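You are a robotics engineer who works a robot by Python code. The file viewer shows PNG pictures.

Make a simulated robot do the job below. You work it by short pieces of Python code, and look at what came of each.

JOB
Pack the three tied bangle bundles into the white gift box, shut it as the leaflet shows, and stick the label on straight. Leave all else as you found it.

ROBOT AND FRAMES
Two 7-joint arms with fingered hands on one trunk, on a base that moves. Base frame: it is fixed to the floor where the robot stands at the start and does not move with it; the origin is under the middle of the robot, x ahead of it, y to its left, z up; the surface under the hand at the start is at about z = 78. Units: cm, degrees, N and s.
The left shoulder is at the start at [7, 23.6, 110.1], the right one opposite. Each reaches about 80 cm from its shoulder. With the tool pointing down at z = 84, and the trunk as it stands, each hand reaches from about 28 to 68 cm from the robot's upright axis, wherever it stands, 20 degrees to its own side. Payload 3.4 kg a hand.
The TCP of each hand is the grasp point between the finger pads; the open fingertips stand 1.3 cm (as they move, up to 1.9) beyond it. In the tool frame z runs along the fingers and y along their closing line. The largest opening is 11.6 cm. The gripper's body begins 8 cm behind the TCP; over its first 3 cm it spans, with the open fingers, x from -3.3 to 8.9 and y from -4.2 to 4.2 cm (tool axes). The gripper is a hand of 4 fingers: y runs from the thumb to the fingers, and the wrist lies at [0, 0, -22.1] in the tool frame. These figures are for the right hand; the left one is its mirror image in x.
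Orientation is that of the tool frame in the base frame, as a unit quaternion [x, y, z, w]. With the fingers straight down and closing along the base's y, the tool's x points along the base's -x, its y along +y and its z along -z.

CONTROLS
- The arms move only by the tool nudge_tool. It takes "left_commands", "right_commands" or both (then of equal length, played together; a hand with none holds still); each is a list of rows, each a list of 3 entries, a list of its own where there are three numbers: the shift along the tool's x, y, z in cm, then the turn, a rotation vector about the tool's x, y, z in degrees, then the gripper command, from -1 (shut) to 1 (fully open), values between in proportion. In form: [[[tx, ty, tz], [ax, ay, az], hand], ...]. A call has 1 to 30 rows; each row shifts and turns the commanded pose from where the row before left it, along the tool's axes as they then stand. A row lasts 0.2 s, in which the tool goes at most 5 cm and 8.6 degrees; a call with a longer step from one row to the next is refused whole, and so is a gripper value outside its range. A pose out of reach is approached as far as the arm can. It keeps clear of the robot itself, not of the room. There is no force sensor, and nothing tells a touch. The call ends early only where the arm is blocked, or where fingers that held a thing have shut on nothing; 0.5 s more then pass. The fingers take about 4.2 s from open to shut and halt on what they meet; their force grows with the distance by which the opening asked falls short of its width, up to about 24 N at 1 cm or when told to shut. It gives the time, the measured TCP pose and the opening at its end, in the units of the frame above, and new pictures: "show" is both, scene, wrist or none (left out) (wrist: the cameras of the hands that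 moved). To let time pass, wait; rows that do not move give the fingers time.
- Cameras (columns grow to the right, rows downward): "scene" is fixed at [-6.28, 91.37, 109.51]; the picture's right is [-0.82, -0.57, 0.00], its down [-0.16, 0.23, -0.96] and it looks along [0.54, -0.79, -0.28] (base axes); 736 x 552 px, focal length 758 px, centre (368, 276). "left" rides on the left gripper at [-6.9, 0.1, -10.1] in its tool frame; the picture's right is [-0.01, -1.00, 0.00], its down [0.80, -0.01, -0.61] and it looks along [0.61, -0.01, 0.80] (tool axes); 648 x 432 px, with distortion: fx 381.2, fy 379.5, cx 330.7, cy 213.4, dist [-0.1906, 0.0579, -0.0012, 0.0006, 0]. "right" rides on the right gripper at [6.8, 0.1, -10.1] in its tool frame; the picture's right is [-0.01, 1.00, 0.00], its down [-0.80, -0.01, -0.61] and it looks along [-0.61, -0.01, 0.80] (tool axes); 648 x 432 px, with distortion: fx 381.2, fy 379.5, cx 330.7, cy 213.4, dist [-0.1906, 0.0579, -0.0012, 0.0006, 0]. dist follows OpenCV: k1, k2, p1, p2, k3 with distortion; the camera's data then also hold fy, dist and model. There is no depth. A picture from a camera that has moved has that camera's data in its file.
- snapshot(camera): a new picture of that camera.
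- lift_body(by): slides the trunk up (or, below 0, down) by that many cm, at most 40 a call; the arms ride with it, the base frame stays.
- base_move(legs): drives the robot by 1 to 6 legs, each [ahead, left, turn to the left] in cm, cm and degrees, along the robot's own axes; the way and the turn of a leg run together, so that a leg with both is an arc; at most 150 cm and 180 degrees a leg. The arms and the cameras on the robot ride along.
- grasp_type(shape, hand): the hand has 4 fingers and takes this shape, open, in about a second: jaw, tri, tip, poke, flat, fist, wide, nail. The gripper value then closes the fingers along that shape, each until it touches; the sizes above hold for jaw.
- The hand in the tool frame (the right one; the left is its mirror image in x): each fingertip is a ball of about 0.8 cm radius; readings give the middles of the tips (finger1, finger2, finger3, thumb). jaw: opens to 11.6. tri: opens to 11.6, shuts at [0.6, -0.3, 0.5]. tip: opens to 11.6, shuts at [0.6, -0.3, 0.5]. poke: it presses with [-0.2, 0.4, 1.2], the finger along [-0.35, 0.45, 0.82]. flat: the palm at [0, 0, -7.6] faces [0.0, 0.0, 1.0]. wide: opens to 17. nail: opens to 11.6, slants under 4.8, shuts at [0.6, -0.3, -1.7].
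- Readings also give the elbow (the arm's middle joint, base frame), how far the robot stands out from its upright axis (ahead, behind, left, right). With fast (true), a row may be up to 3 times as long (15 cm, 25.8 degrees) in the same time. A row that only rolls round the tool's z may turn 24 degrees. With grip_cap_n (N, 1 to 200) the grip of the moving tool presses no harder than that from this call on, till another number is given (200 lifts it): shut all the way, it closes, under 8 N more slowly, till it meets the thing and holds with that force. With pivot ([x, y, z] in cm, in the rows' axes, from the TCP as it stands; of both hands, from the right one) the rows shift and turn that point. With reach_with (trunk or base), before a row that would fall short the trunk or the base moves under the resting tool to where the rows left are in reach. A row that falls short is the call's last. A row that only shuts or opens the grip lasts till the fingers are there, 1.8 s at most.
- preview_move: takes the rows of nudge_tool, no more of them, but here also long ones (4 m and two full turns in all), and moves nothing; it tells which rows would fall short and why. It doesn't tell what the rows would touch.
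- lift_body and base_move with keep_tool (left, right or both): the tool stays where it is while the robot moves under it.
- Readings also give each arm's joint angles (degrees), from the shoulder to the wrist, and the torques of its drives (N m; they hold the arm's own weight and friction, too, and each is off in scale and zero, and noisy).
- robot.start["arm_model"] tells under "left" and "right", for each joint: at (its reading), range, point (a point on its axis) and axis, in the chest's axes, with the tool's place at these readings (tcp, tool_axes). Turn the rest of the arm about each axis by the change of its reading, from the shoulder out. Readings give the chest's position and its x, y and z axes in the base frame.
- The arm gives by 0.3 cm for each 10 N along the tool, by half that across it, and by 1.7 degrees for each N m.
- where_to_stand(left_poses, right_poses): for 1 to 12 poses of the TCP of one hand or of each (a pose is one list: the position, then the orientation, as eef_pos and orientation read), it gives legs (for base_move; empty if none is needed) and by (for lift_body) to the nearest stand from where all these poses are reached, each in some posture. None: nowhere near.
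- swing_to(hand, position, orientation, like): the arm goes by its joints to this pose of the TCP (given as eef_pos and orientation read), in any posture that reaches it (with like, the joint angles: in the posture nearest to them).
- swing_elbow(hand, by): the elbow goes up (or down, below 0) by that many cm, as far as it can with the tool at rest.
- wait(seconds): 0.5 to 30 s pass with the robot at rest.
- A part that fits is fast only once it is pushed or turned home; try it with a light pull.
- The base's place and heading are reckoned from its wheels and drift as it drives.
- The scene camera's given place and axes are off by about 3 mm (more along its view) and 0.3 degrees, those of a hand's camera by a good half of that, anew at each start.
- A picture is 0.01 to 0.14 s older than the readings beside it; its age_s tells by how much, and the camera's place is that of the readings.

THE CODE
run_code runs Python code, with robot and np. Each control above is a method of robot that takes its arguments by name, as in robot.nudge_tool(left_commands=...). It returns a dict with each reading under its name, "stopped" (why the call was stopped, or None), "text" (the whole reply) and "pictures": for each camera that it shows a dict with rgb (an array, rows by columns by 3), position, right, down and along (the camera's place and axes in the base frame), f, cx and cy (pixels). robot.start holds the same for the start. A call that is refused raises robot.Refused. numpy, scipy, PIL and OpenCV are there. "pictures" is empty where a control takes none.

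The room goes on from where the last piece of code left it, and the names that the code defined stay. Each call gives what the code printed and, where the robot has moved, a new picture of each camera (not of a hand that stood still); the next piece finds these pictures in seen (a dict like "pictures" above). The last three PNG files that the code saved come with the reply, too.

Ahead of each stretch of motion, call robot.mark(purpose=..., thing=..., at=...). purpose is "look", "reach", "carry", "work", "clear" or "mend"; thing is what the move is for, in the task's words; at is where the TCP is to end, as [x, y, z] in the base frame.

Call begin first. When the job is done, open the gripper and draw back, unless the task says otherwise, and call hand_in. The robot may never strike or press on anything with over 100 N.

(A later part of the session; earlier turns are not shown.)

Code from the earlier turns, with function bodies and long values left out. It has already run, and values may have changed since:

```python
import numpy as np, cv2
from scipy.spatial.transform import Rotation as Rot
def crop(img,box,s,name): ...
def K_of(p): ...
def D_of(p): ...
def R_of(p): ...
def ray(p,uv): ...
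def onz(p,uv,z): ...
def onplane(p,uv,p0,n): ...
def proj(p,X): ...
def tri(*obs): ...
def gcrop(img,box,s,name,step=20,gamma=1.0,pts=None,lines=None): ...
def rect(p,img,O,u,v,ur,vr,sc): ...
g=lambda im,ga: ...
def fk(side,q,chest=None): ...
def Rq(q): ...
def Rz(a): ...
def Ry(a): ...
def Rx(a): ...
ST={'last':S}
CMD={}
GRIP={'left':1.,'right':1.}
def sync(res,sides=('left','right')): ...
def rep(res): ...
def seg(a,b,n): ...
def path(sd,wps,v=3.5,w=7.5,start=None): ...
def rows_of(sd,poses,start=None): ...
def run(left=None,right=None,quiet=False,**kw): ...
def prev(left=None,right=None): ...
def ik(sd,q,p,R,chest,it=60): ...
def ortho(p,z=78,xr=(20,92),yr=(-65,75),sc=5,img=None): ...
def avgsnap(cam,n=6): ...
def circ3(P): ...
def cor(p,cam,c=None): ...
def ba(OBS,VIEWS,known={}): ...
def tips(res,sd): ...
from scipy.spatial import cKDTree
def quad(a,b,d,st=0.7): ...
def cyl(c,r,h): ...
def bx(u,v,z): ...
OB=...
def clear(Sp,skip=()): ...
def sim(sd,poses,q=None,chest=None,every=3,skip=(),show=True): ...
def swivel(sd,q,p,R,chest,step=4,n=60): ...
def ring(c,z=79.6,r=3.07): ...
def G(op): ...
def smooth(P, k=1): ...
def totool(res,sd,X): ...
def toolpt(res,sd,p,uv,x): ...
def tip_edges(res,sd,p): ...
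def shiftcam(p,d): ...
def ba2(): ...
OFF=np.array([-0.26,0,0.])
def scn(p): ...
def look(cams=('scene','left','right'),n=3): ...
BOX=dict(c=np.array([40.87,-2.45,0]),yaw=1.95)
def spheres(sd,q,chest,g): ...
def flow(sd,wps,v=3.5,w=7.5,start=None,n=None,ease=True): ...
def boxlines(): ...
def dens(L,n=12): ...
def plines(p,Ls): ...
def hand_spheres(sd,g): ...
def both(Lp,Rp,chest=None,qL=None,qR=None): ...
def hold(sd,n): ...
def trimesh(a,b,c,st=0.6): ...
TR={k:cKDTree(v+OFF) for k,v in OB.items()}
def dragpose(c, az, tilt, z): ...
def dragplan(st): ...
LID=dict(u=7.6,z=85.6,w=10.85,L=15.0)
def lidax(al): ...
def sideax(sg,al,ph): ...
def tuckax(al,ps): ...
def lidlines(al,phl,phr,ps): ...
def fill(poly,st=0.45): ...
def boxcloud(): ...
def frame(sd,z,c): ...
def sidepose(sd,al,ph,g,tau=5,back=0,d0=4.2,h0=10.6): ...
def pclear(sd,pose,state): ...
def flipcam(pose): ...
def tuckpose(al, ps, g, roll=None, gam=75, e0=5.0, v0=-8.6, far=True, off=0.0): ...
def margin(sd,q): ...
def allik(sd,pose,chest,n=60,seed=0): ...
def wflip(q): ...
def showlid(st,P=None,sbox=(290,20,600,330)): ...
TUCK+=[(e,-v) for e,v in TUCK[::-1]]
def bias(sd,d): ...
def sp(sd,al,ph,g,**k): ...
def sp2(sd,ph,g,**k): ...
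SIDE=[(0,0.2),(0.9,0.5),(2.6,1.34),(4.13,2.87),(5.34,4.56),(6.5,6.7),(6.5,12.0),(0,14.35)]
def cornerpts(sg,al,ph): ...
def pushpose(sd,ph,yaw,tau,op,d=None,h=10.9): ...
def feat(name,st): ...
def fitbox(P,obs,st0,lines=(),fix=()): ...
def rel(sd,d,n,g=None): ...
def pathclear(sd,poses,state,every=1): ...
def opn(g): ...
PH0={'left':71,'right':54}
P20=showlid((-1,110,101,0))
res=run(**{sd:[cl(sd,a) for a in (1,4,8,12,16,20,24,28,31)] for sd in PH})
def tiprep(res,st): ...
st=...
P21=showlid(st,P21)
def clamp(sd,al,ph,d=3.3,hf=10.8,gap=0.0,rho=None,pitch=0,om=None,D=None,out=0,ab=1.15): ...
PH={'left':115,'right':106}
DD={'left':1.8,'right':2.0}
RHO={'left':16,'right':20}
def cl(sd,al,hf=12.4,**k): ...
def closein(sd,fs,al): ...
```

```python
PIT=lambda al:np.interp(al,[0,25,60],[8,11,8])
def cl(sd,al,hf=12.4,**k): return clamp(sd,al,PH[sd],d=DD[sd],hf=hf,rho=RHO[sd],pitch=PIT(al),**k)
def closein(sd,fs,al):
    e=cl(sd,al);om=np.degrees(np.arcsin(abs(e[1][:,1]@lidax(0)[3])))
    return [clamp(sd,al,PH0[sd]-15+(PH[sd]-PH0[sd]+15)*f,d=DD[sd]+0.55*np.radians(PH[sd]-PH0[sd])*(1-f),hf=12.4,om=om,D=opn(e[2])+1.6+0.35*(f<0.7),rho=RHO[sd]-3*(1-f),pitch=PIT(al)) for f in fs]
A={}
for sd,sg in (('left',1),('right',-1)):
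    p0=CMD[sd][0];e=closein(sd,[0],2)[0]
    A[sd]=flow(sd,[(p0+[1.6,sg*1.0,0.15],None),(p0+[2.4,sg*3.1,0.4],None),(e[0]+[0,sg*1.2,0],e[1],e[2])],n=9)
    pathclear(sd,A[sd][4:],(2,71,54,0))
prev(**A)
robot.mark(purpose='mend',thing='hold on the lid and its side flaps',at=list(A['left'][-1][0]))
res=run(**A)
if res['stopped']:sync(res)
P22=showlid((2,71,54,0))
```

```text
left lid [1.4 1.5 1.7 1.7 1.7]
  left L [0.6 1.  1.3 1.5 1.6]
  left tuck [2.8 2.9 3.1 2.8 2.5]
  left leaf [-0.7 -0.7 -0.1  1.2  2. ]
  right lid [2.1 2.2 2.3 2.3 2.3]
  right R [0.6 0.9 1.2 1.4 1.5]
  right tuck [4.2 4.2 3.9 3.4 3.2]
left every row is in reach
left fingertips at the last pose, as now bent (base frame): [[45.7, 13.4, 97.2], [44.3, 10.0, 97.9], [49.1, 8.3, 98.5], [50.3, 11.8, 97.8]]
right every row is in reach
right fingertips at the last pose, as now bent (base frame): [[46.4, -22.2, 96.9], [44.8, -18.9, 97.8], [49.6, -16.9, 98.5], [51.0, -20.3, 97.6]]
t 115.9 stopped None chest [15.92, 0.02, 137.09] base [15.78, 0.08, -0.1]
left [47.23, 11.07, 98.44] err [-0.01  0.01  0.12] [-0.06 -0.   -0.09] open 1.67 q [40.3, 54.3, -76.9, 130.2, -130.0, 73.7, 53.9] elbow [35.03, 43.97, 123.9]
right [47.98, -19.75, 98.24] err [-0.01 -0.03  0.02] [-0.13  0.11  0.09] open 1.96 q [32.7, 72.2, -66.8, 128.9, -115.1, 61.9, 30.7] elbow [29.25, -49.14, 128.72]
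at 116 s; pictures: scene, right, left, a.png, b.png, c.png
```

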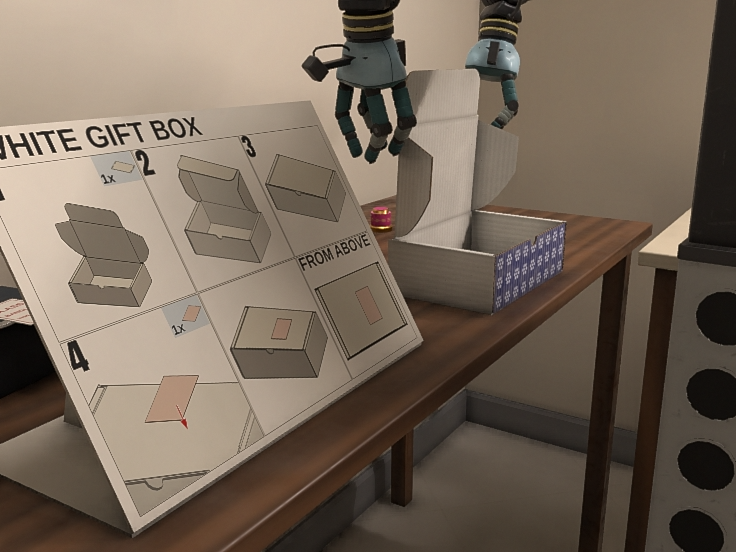

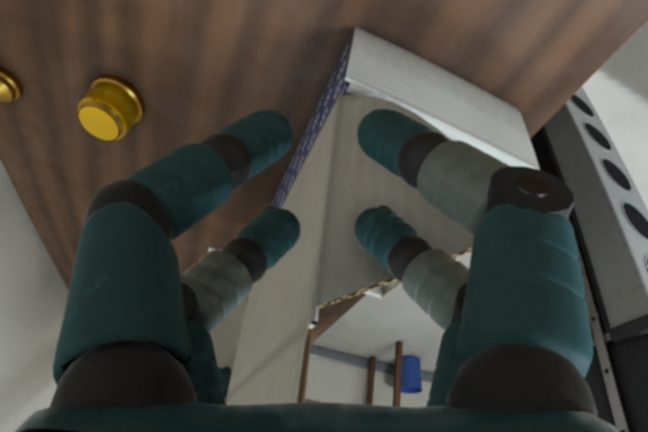

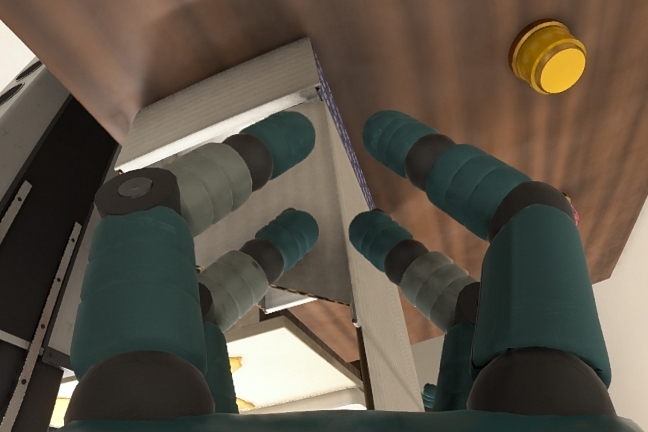

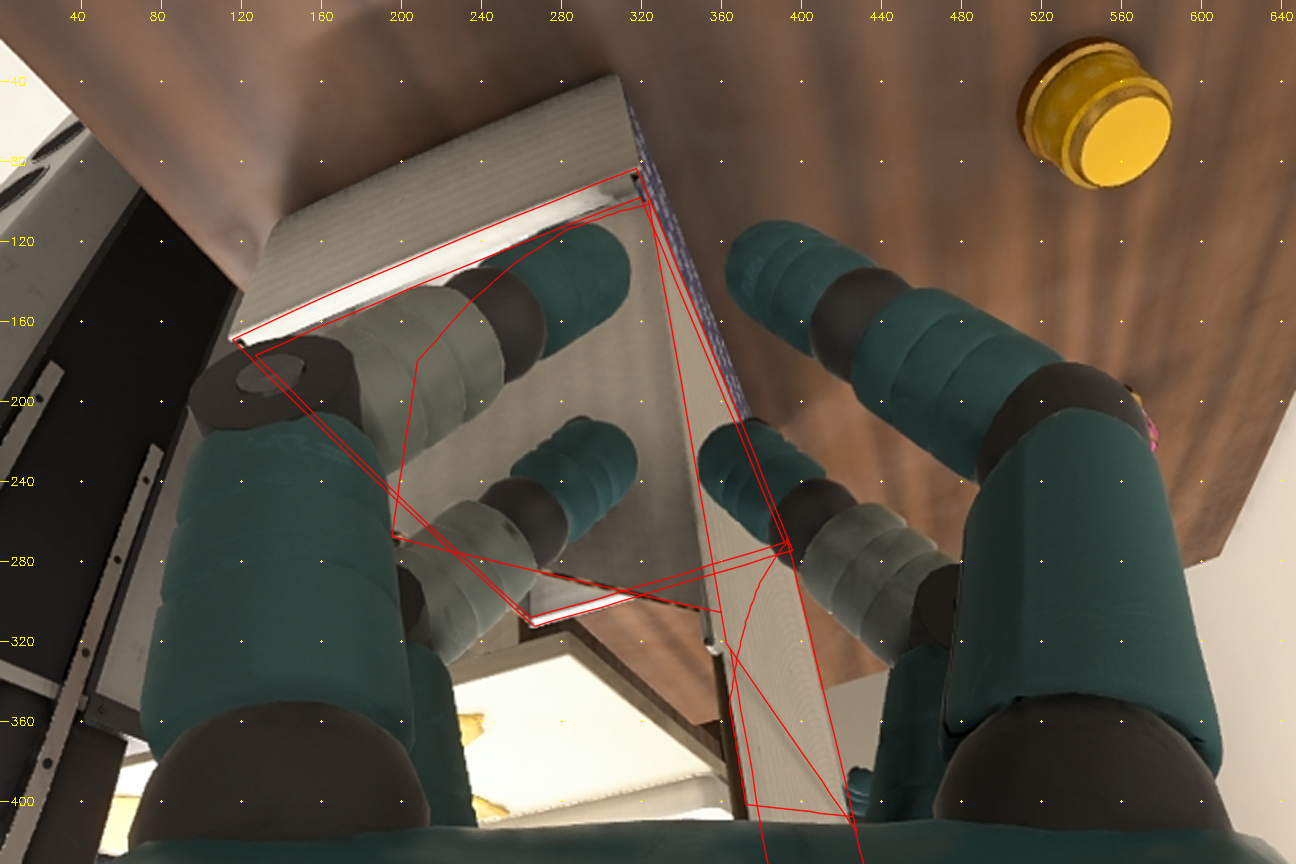

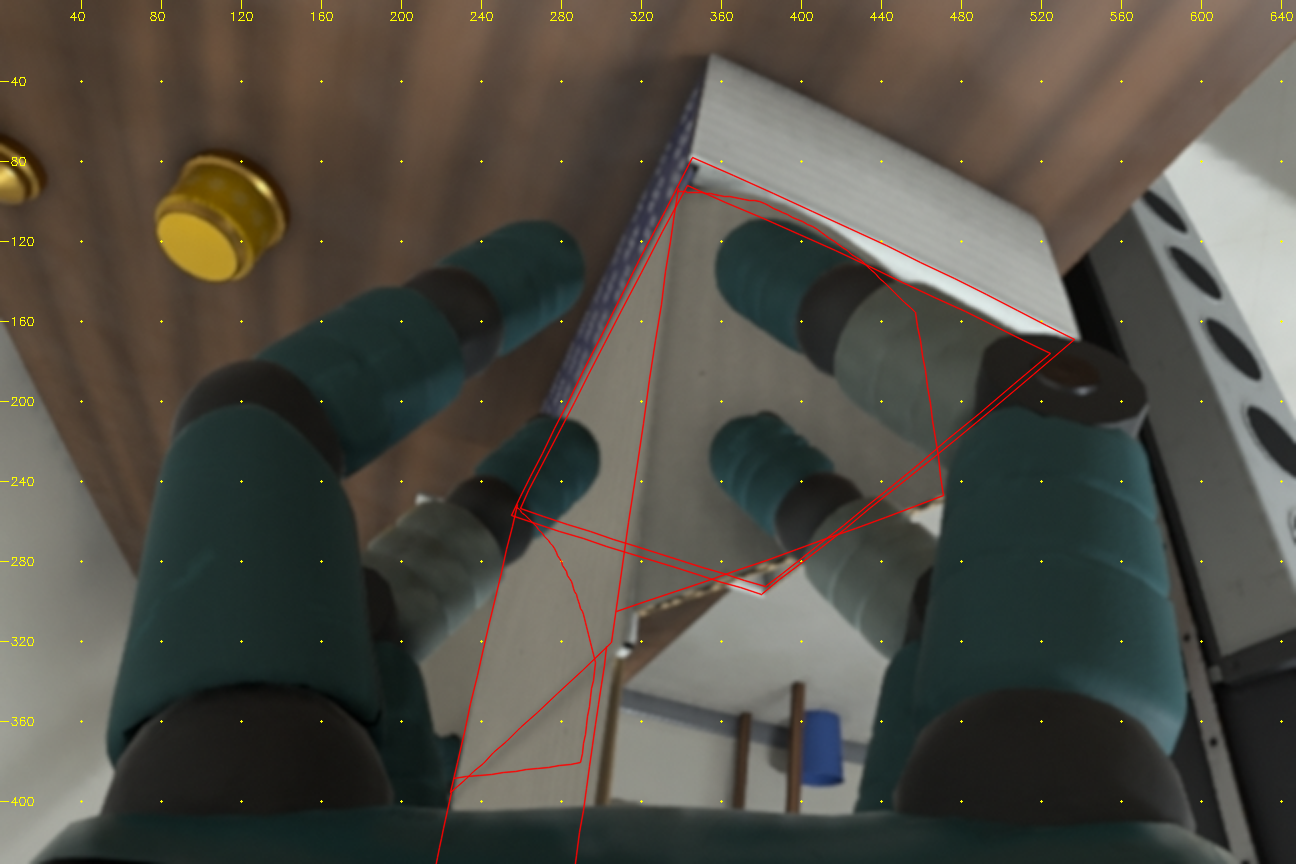

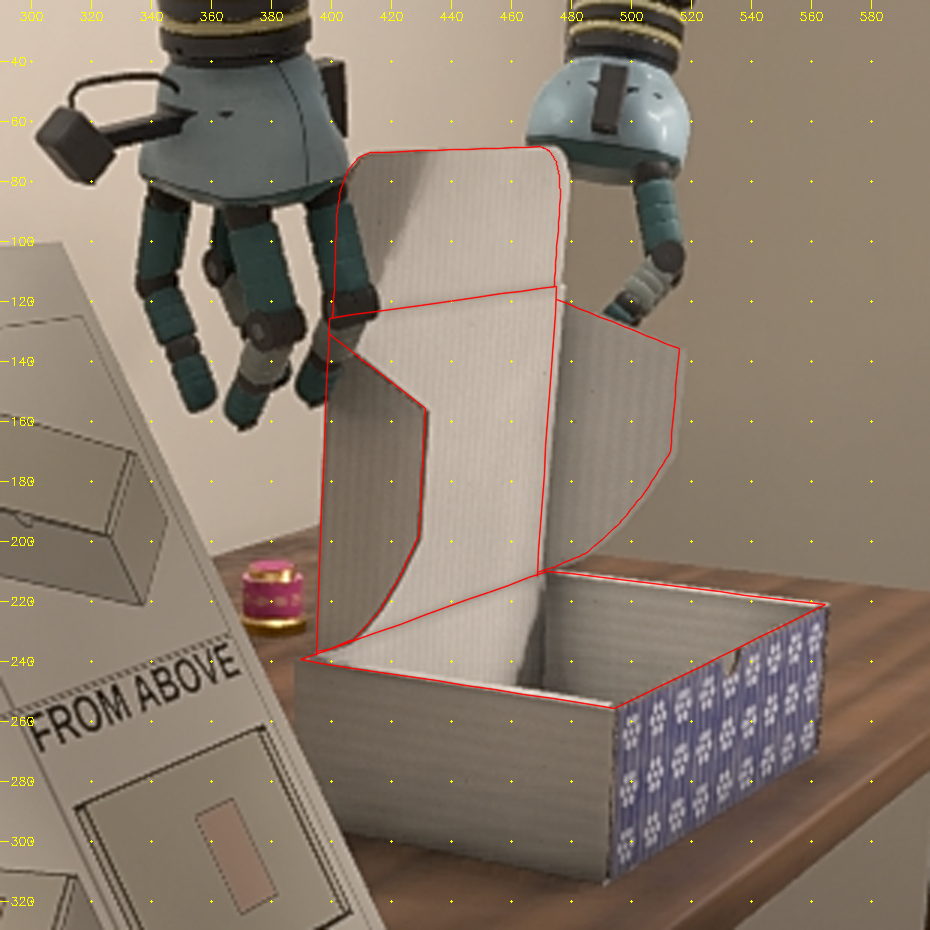

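```python
sc=P22['scene'];s0=P20['scene']
def shiftpx(a,b,box):
    x0,y0,x1,y1=box;f=lambda im:cv2.cvtColor(im,cv2.COLOR_RGB2GRAY).astype(np.float32)
    m=cv2.matchTemplate(cv2.resize(f(b)[y0-10:y1+10,x0-10:x1+10],None,fx=4,fy=4),cv2.resize(f(a)[y0:y1,x0:x1],None,fx=4,fy=4),cv2.TM_CCOEFF_NORMED);return np.array(cv2.minMaxLoc(m)[3])/4-10
d1=shiftpx(s0['rgb'],sc['rgb'],(345,310,405,360));d2=shiftpx(s0['rgb'],sc['rgb'],(115,460,175,520))
dl=onz(sc,np.array([425,344])+d1,78)-onz(s0,(425,344),78);print(d1,d2,dl,onz(sc,np.array([134,537])+d2,78)-onz(s0,(134,537),78))
OB['leaflet']=OB['leaflet']+dl*0.7;TR['leaflet']=cKDTree(OB['leaflet']+OFF)
def guard(lim=0.9,**T):
    for sd,Pp in T.items():
        Q=sim(sd,Pp,show=False);ch=ST['last']['chest position']
        m=min(clear(np.vstack(spheres(sd,q,ch,p[2])),('lid','box'))[1] for q,p in zip(Q,Pp));e=max(np.linalg.norm(fk(sd,q,ch)[0]-p[0]) for q,p in zip(Q,Pp))
        print('guard',sd,m,'ik %.1f'%e);assert m>=lim and e<0.3,'too near or out of reach'
def go(lim=0.9,left=None,right=None,**kw):
    guard(lim,**{k:v for k,v in (('left',left),('right',right)) if v})
    res=run(left=left,right=right,**kw)
    if res['stopped']:sync(res)
    return res
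BOX['c']=np.array([39.4,-4.17,0])
robot.mark(purpose='work',thing='side flaps of the gift box lid',at=list(cl('left',3)[0]))
res=go(**{sd:closein(sd,np.linspace(0,1,8),3) for sd in PH})
for sd in PH:print(res[sd+'_joint torques'],res[sd+'_fingertips'])
tiprep(res,(3,))
P23=showlid((3,115,106,0))
```

```text
[-2.  -0.5] [0. 0.] [ 0.27 -0.01  0.  ] [0. 0. 0.]
guard left 2.5 ik 0.0
guard right 21.6 ik 0.0
t 118.1 stopped None chest [16.11, -0.05, 137.13] base [15.78, 0.08, -0.1]
left [46.2, 7.99, 98.19] err [-0.22  0.03  0.05] [ 0.24 -0.18 -0.35] open 1.41 q [39.3, 49.8, -77.4, 129.3, -131.0, 73.4, 55.5] elbow [35.7, 42.89, 122.1]
right [46.41, -16.54, 98.0] err [-0.14 -0.23 -0.02] [0.33 0.06 0.35] open 1.72 q [31.4, 68.8, -67.6, 130.2, -116.9, 61.5, 33.4] elbow [29.77, -48.33, 127.15]
[9.2, -0.6, 4.36, 3.73, -0.07, -1.42, 0.27] [[-1.9, 1.51, 0.5], [1.92, 1.79, 0.62], [1.9, -1.66, 0.47], [-1.82, -1.47, 0.37]]
[5.6, 1.44, 3.13, 3.09, 0.79, -1.41, -0.01] [[1.86, 1.61, 0.49], [-1.86, 1.93, 0.52], [-1.84, -1.7, 0.51], [1.88, -1.57, 0.45]]
left [[3.33, 0.83, 11.54], [-0.06, 2.43, 12.31], [-1.17, -0.81, 12.76], [2.28, -1.93, 11.95]]
right [[3.57, 0.77, 11.23], [0.47, 2.52, 12.34], [-0.91, -0.82, 12.66], [2.38, -2.16, 11.54]]
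at 118 s; pictures: scene, right, left, a.png, b.png, c.png
```

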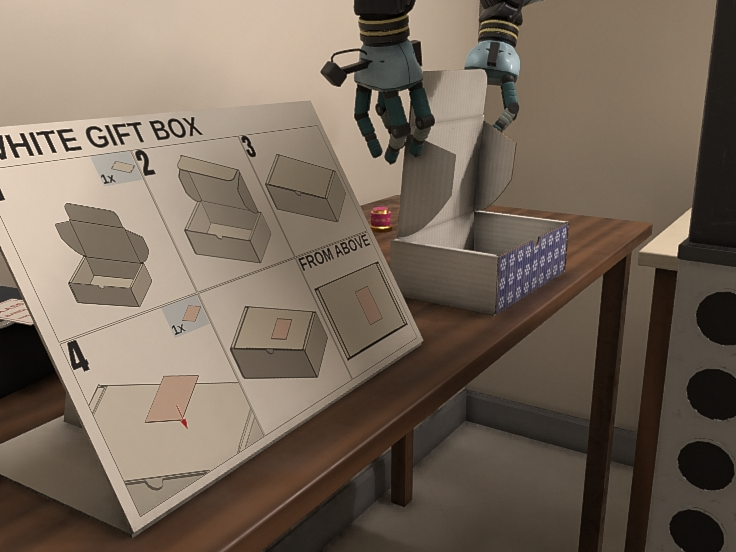

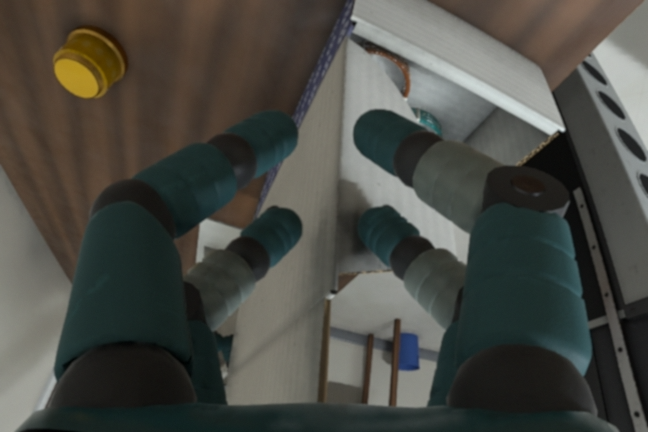

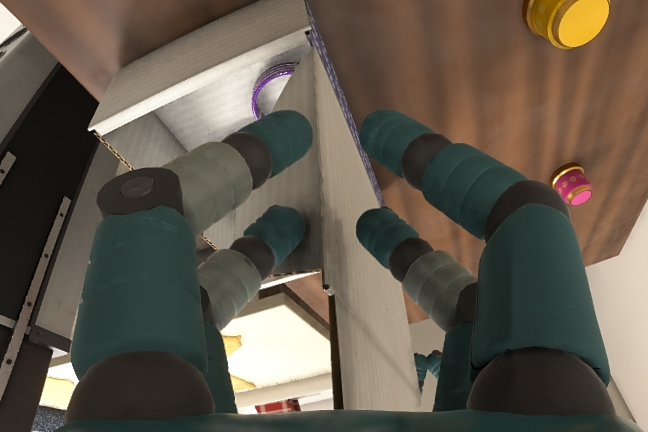

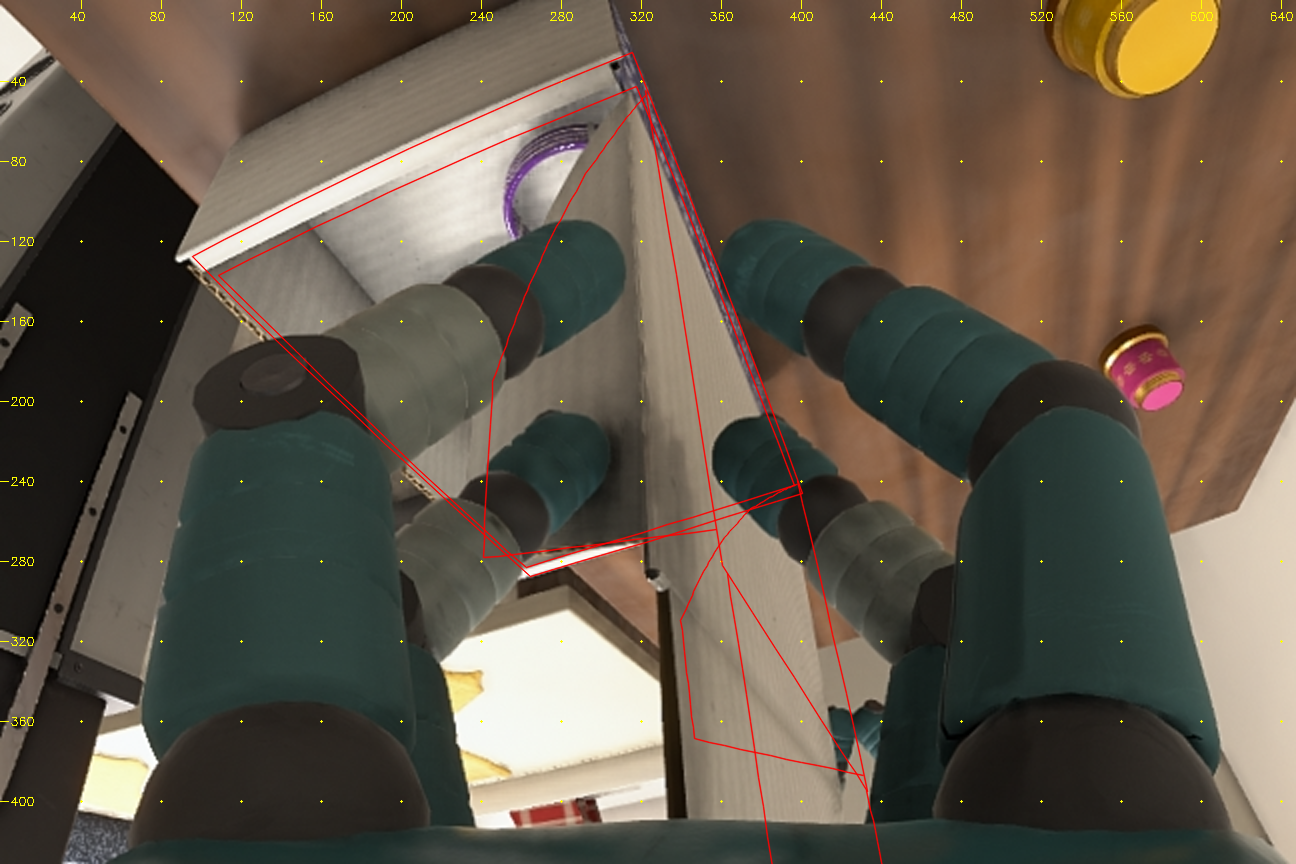

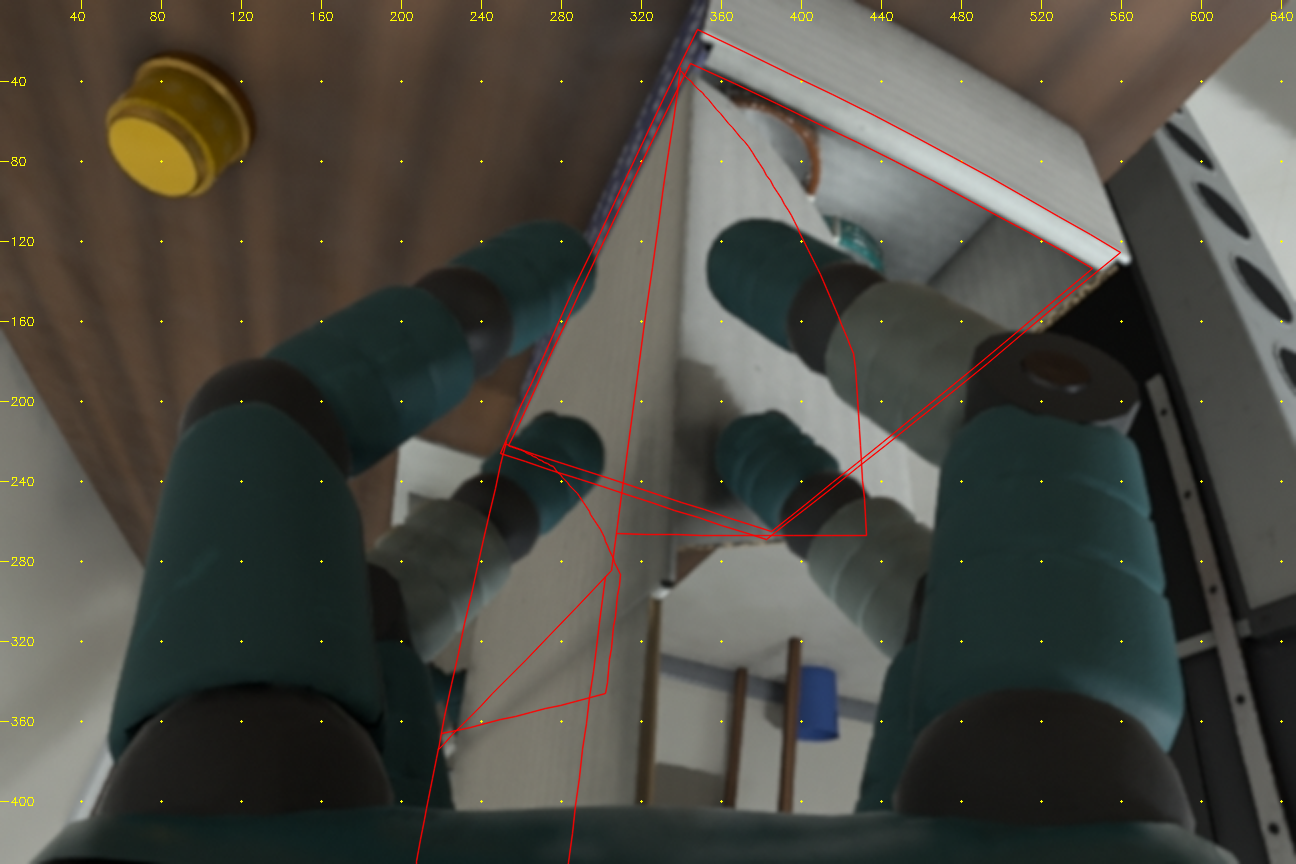

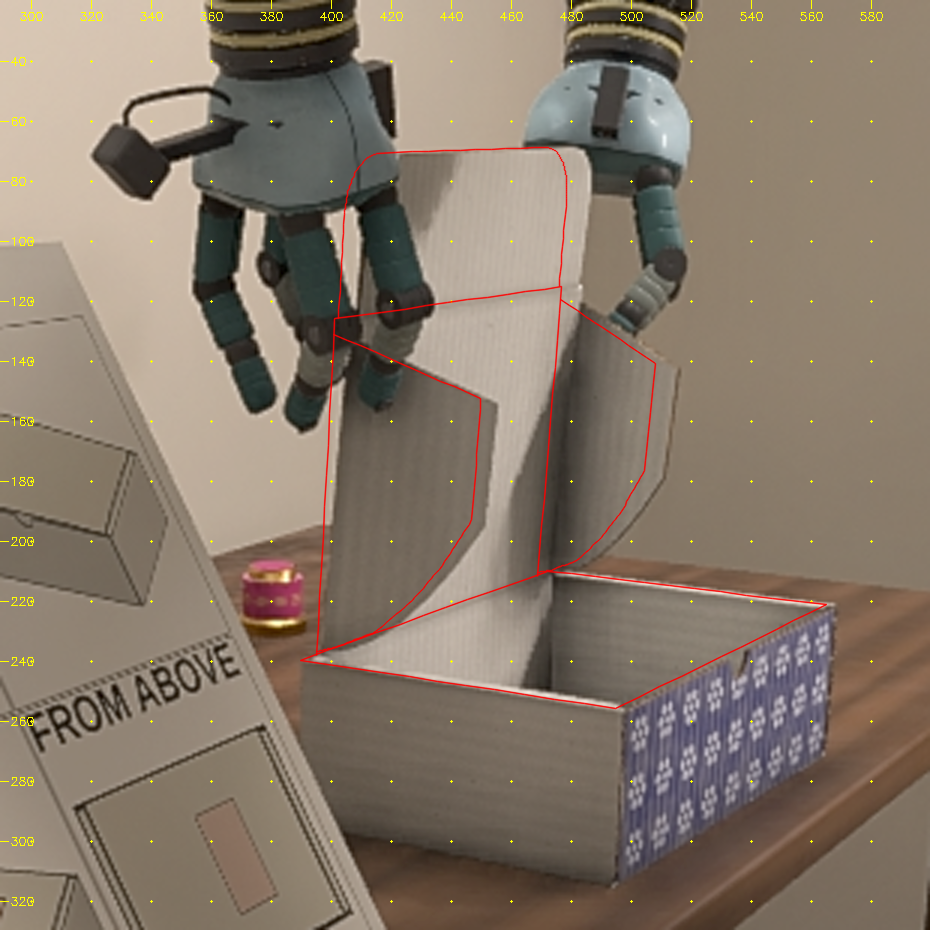

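```python
st=fitbox(P23,[('scene','FLT',(497,255)),('scene','FRT',(568.3,220.7)),('scene','FLB',(494.5,315)),('scene','FRB',(564.7,270.7)),('scene','LTR',(484,115.5)),('scene','LF1',(455.3,154)),('scene','LF2',(451,194)),('scene','RF2',(511.5,178)),('scene','RF1',(516,142)),
 ('left','FLT',(88,129)),('left','BLT',(311,26)),('left','LTL',(328,289)),
 ('right','FRT',(564.5,129)),('right','BRT',(350,19)),('right','LTR',(331,295))],(5,110,100,0))
tiprep(res,st)
def front_tip(sd,pose):
    return np.array([1.9 if sd=='left' else -1.9,0.8+opn(pose[2])/2,0.5])
def tiltposes(sd,al0,als,drift=0.02,g=None):
    p,R=CMD[sd];g0=GRIP[sd];loc=front_tip(sd,(p,R,g0));F=p+R@loc;O,eh,n,v=lidax(al0);out=[]
    for a in als:
        Rr_=Rot.from_rotvec(-v*np.radians(a-al0)).as_matrix();Rp_=Rot.from_rotvec(-v*np.radians(PIT(a)-PIT(al0))).as_matrix()@R
        gg=g0 if g is None else g(a)
        out.append((O+Rr_@(F-O)+[drift*(a-al0),0,0]-Rp_@front_tip(sd,(p,R,gg)),Rp_,gg))
    return out
robot.mark(purpose='work',thing='lid of the white gift box',at=list(tiltposes('left',st[0],[60])[0][0]))
res=go(**{sd:tiltposes(sd,st[0],(7,10,14,18,22,25,27)) for sd in PH})
for sd in PH:print(res[sd+'_joint torques'],res[sd+'_fingertips'])
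P24=showlid((27,110,100,0))
```

```text
box [39.02 -4.05  0.4 ] state [  5.25 121.46  98.2    0.  ] res [ 0.3  1.3 -1.3  0.8  0.   0.3 -1.3  0.5 -1.8  0.1 -0.1  0.  -0.3  0.1 -0.2  0.   0.2  0.5  1.7  0.3 -2.5  0.   0.  -1.5 -2.5 -0.2  2.2 -0.1  0.9
 -2.5]
left [[3.19, -0.04, 11.52], [-0.2, 1.54, 12.36], [-1.32, -1.71, 12.68], [2.14, -2.81, 11.83]]
right [[3.71, -0.02, 11.22], [0.61, 1.68, 12.39], [-0.76, -1.67, 12.58], [2.52, -2.96, 11.41]]
guard left 3.1 ik 0.0
guard right 23.3 ik 0.0
t 120.2 stopped None chest [16.08, -0.02, 137.13] base [15.78, 0.08, -0.1]
left [42.55, 7.92, 96.6] err [ 0.1  -0.01  0.05] [-0.06  0.04 -0.03] open 1.41 q [33.8, 51.7, -81.3, 134.2, -142.3, 71.8, 60.8] elbow [34.01, 43.39, 121.54]
right [42.49, -16.38, 96.51] err [-0.11 -0.04  0.16] [0.31 0.32 0.4 ] open 1.72 q [25.2, 72.4, -70.7, 135.6, -127.8, 56.0, 38.8] elbow [28.08, -48.59, 127.91]
[6.26, 0.66, 2.13, 3.9, 0.07, -0.71, 0.2] [[-1.9, 1.51, 0.5], [1.93, 1.54, 0.47], [1.9, -1.66, 0.47], [-1.91, -1.49, 0.5]]
[4.75, 2.77, 2.82, 2.81, 0.24, -0.87, -0.06] [[1.86, 1.61, 0.49], [-1.91, 1.69, 0.49], [-1.91, -1.73, 0.38], [1.88, -1.57, 0.45]]
at 120 s; pictures: scene, right, left, a.png, b.png, c.png
```

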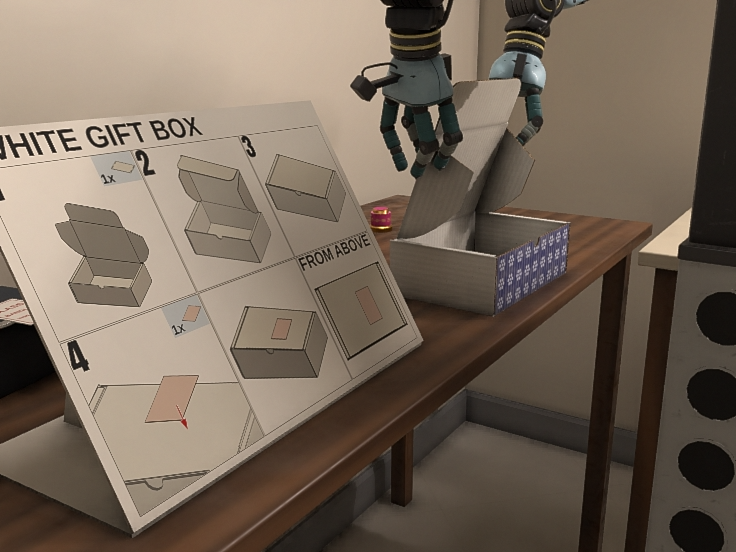

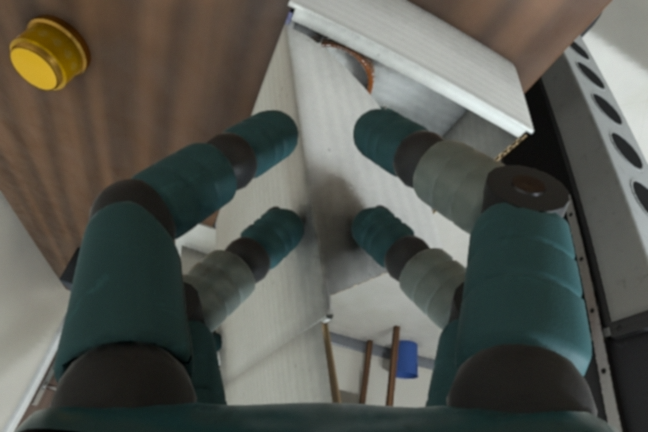

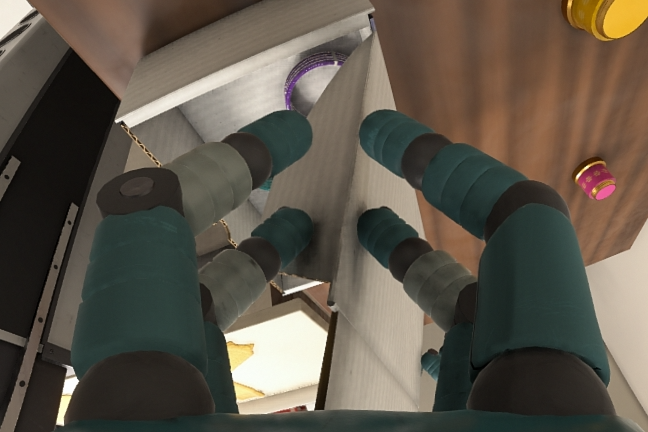

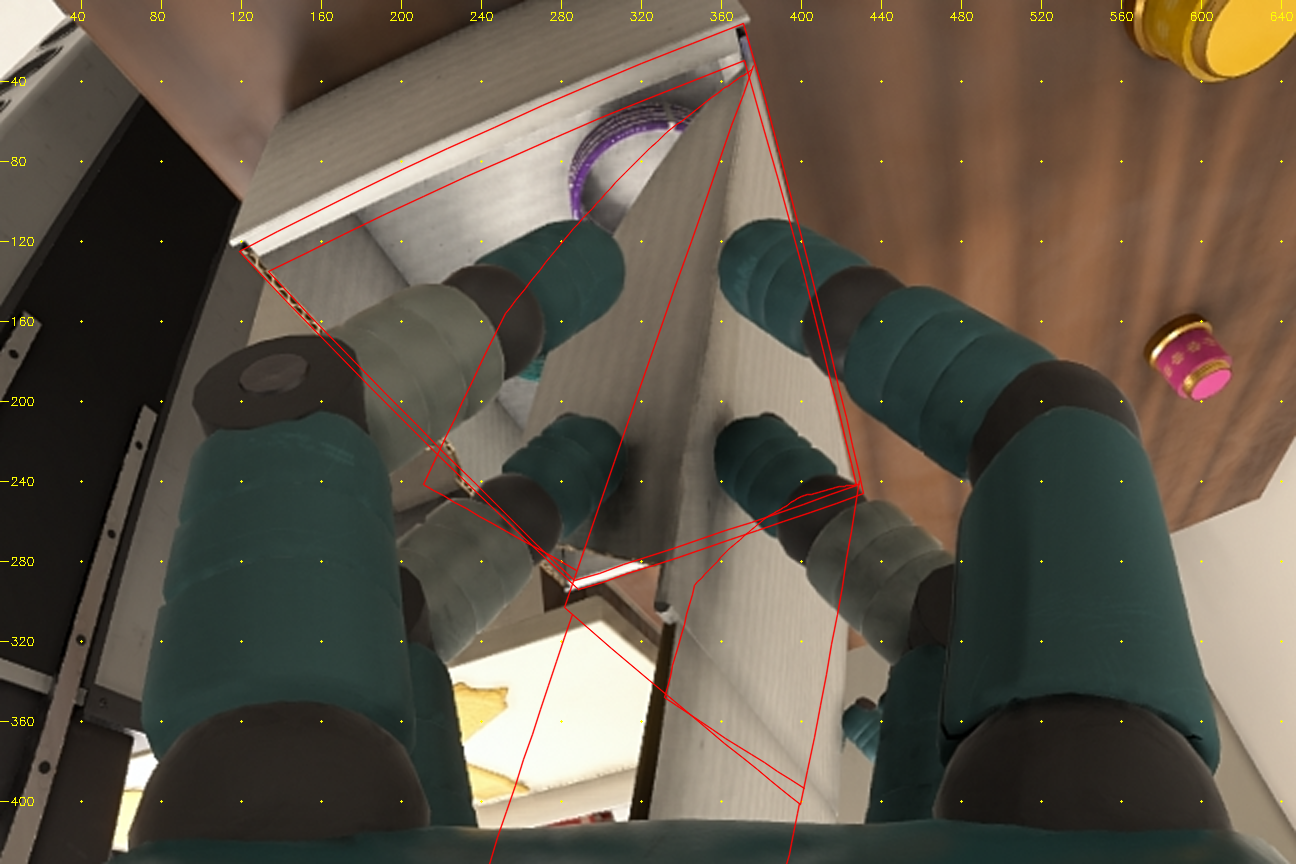

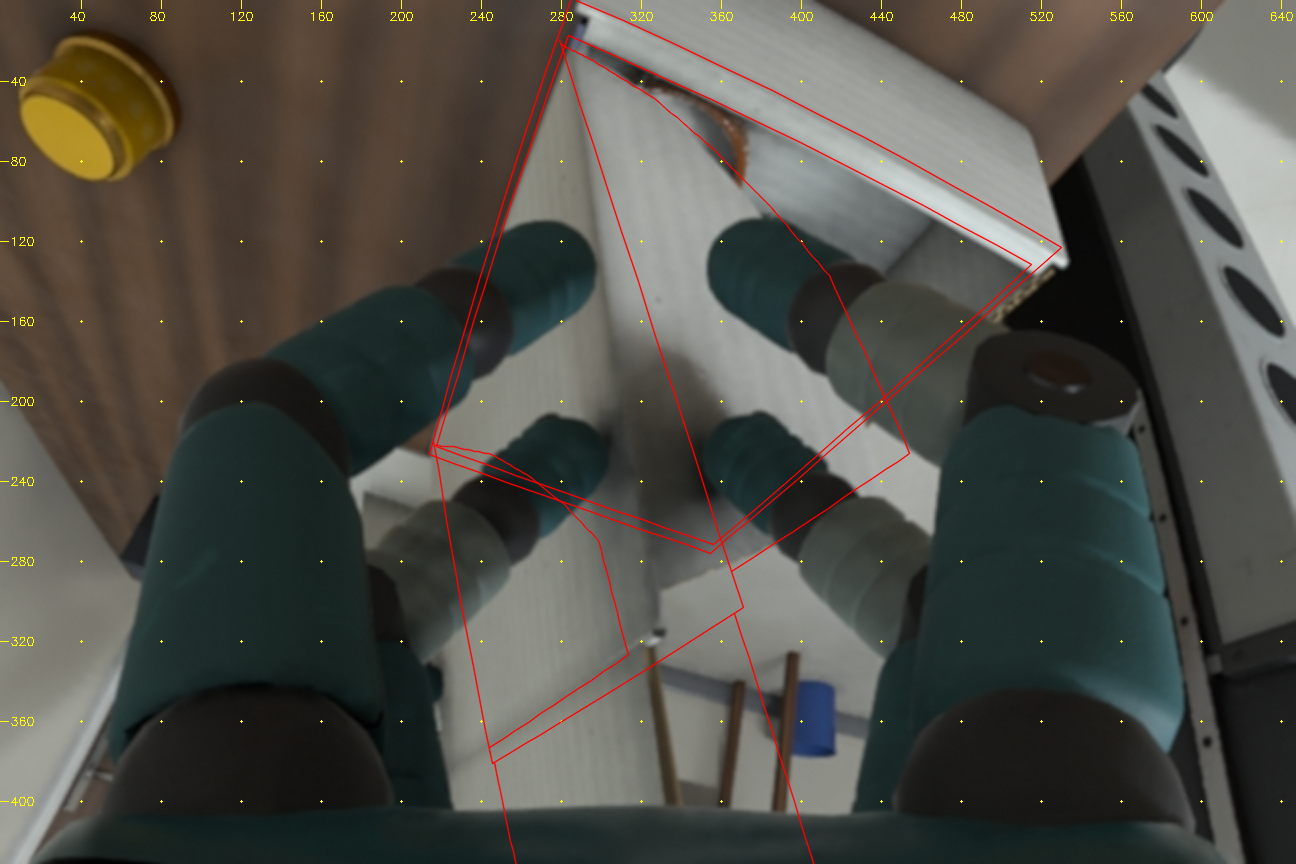

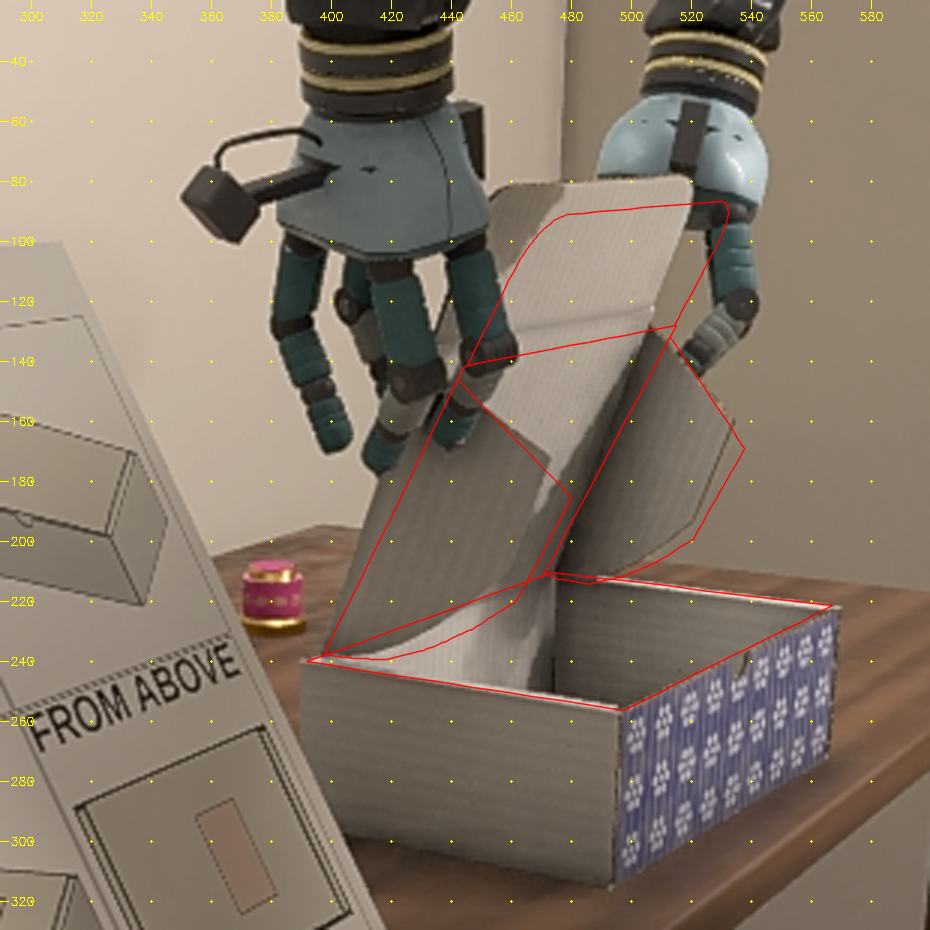

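```python
st=fitbox(P24,[('scene','FLT',(495.5,255)),('scene','FRT',(569.7,221.5)),('scene','FLB',(493,315)),('scene','FRB',(566,271.5)),('scene','LTR',(508,122)),('scene','LF1',(473,172)),('scene','LF2',(456.5,209)),('scene','RF2',(521,193.5)),('scene','RF1',(534.5,159)),
 ('left','FLT',(115,121.5)),('left','BLT',(374,9)),('left','LTL',(333,306)),('left','FRT',(283,294)),
 ('right','FRT',(533.5,131)),('right','BRT',(288,2)),('right','LTR',(326,319))],(21,121,98,0))
tiprep(res,st)
```

```text
box [38.83 -3.8  -0.49] state [ 19.83 120.3   96.27   0.  ] res [ 0.5  1.9 -1.1  0.7  0.2  1.1 -1.1  0.6 -1.7  0.5 -0.2  0.1  2.6 -0.   0.  -1.3 -0.1  0.5  0.3 -0.7 -2.3 -0.5  1.1 -0.1  1.   0.2 -3.2 -1.4  2.4
  1.   1.5 -4.8]
left [[2.94, 1.06, 10.85], [-0.53, 2.07, 12.11], [-1.53, -0.93, 11.61], [1.99, -1.75, 10.39]]
right [[3.72, 0.93, 10.6], [0.52, 2.17, 12.15], [-0.81, -0.96, 11.74], [2.49, -1.97, 10.16]]
at 120 s; pictures: none, as the robot has not moved
```

```python
import inspect
print(PH,DD,RHO,LID,SIDE,TUCK,BOX,st)
P=showlid(st)
```

```text
{'left': 115, 'right': 106} {'left': 1.8, 'right': 2.0} {'left': 16, 'right': 20} {'u': 7.6, 'z': 85.6, 'w': 10.9, 'L': 15.0} [(0, 0.2), (0.9, 0.5), (2.6, 1.34), (4.13, 2.87), (5.34, 4.56), (6.5, 6.7), (6.5, 12.0), (0, 14.35)] [(0, -10.6), (np.float64(4.35), np.float64(-10.6)), (np.float64(5.306708580912725), np.float64(-10.409698831278217)), (np.float64(6.1177669529663685), np.float64(-9.867766952966369)), (np.float64(6.659698831278217), np.float64(-9.056708580912725)), (np.float64(6.85), np.float64(-8.1)), (np.float64(6.85), np.float64(8.1)), (np.float64(6.659698831278217), np.float64(9.056708580912725)), (np.float64(6.1177669529663685), np.float64(9.867766952966369)), (np.float64(5.306708580912725), np.float64(10.409698831278217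)), (np.float64(4.35), np.float64(10.6)), (0, 10.6)] {'c': array([38.83, -3.8 ,  0.  ]), 'yaw': np.float64(-0.4935156798422362)} (np.float64(19.827564684923434), np.float64(120.30384679286954), np.float64(96.27487169208374), np.float64(0.0))
at 120 s; pictures: a.png, b.png, c.png
```

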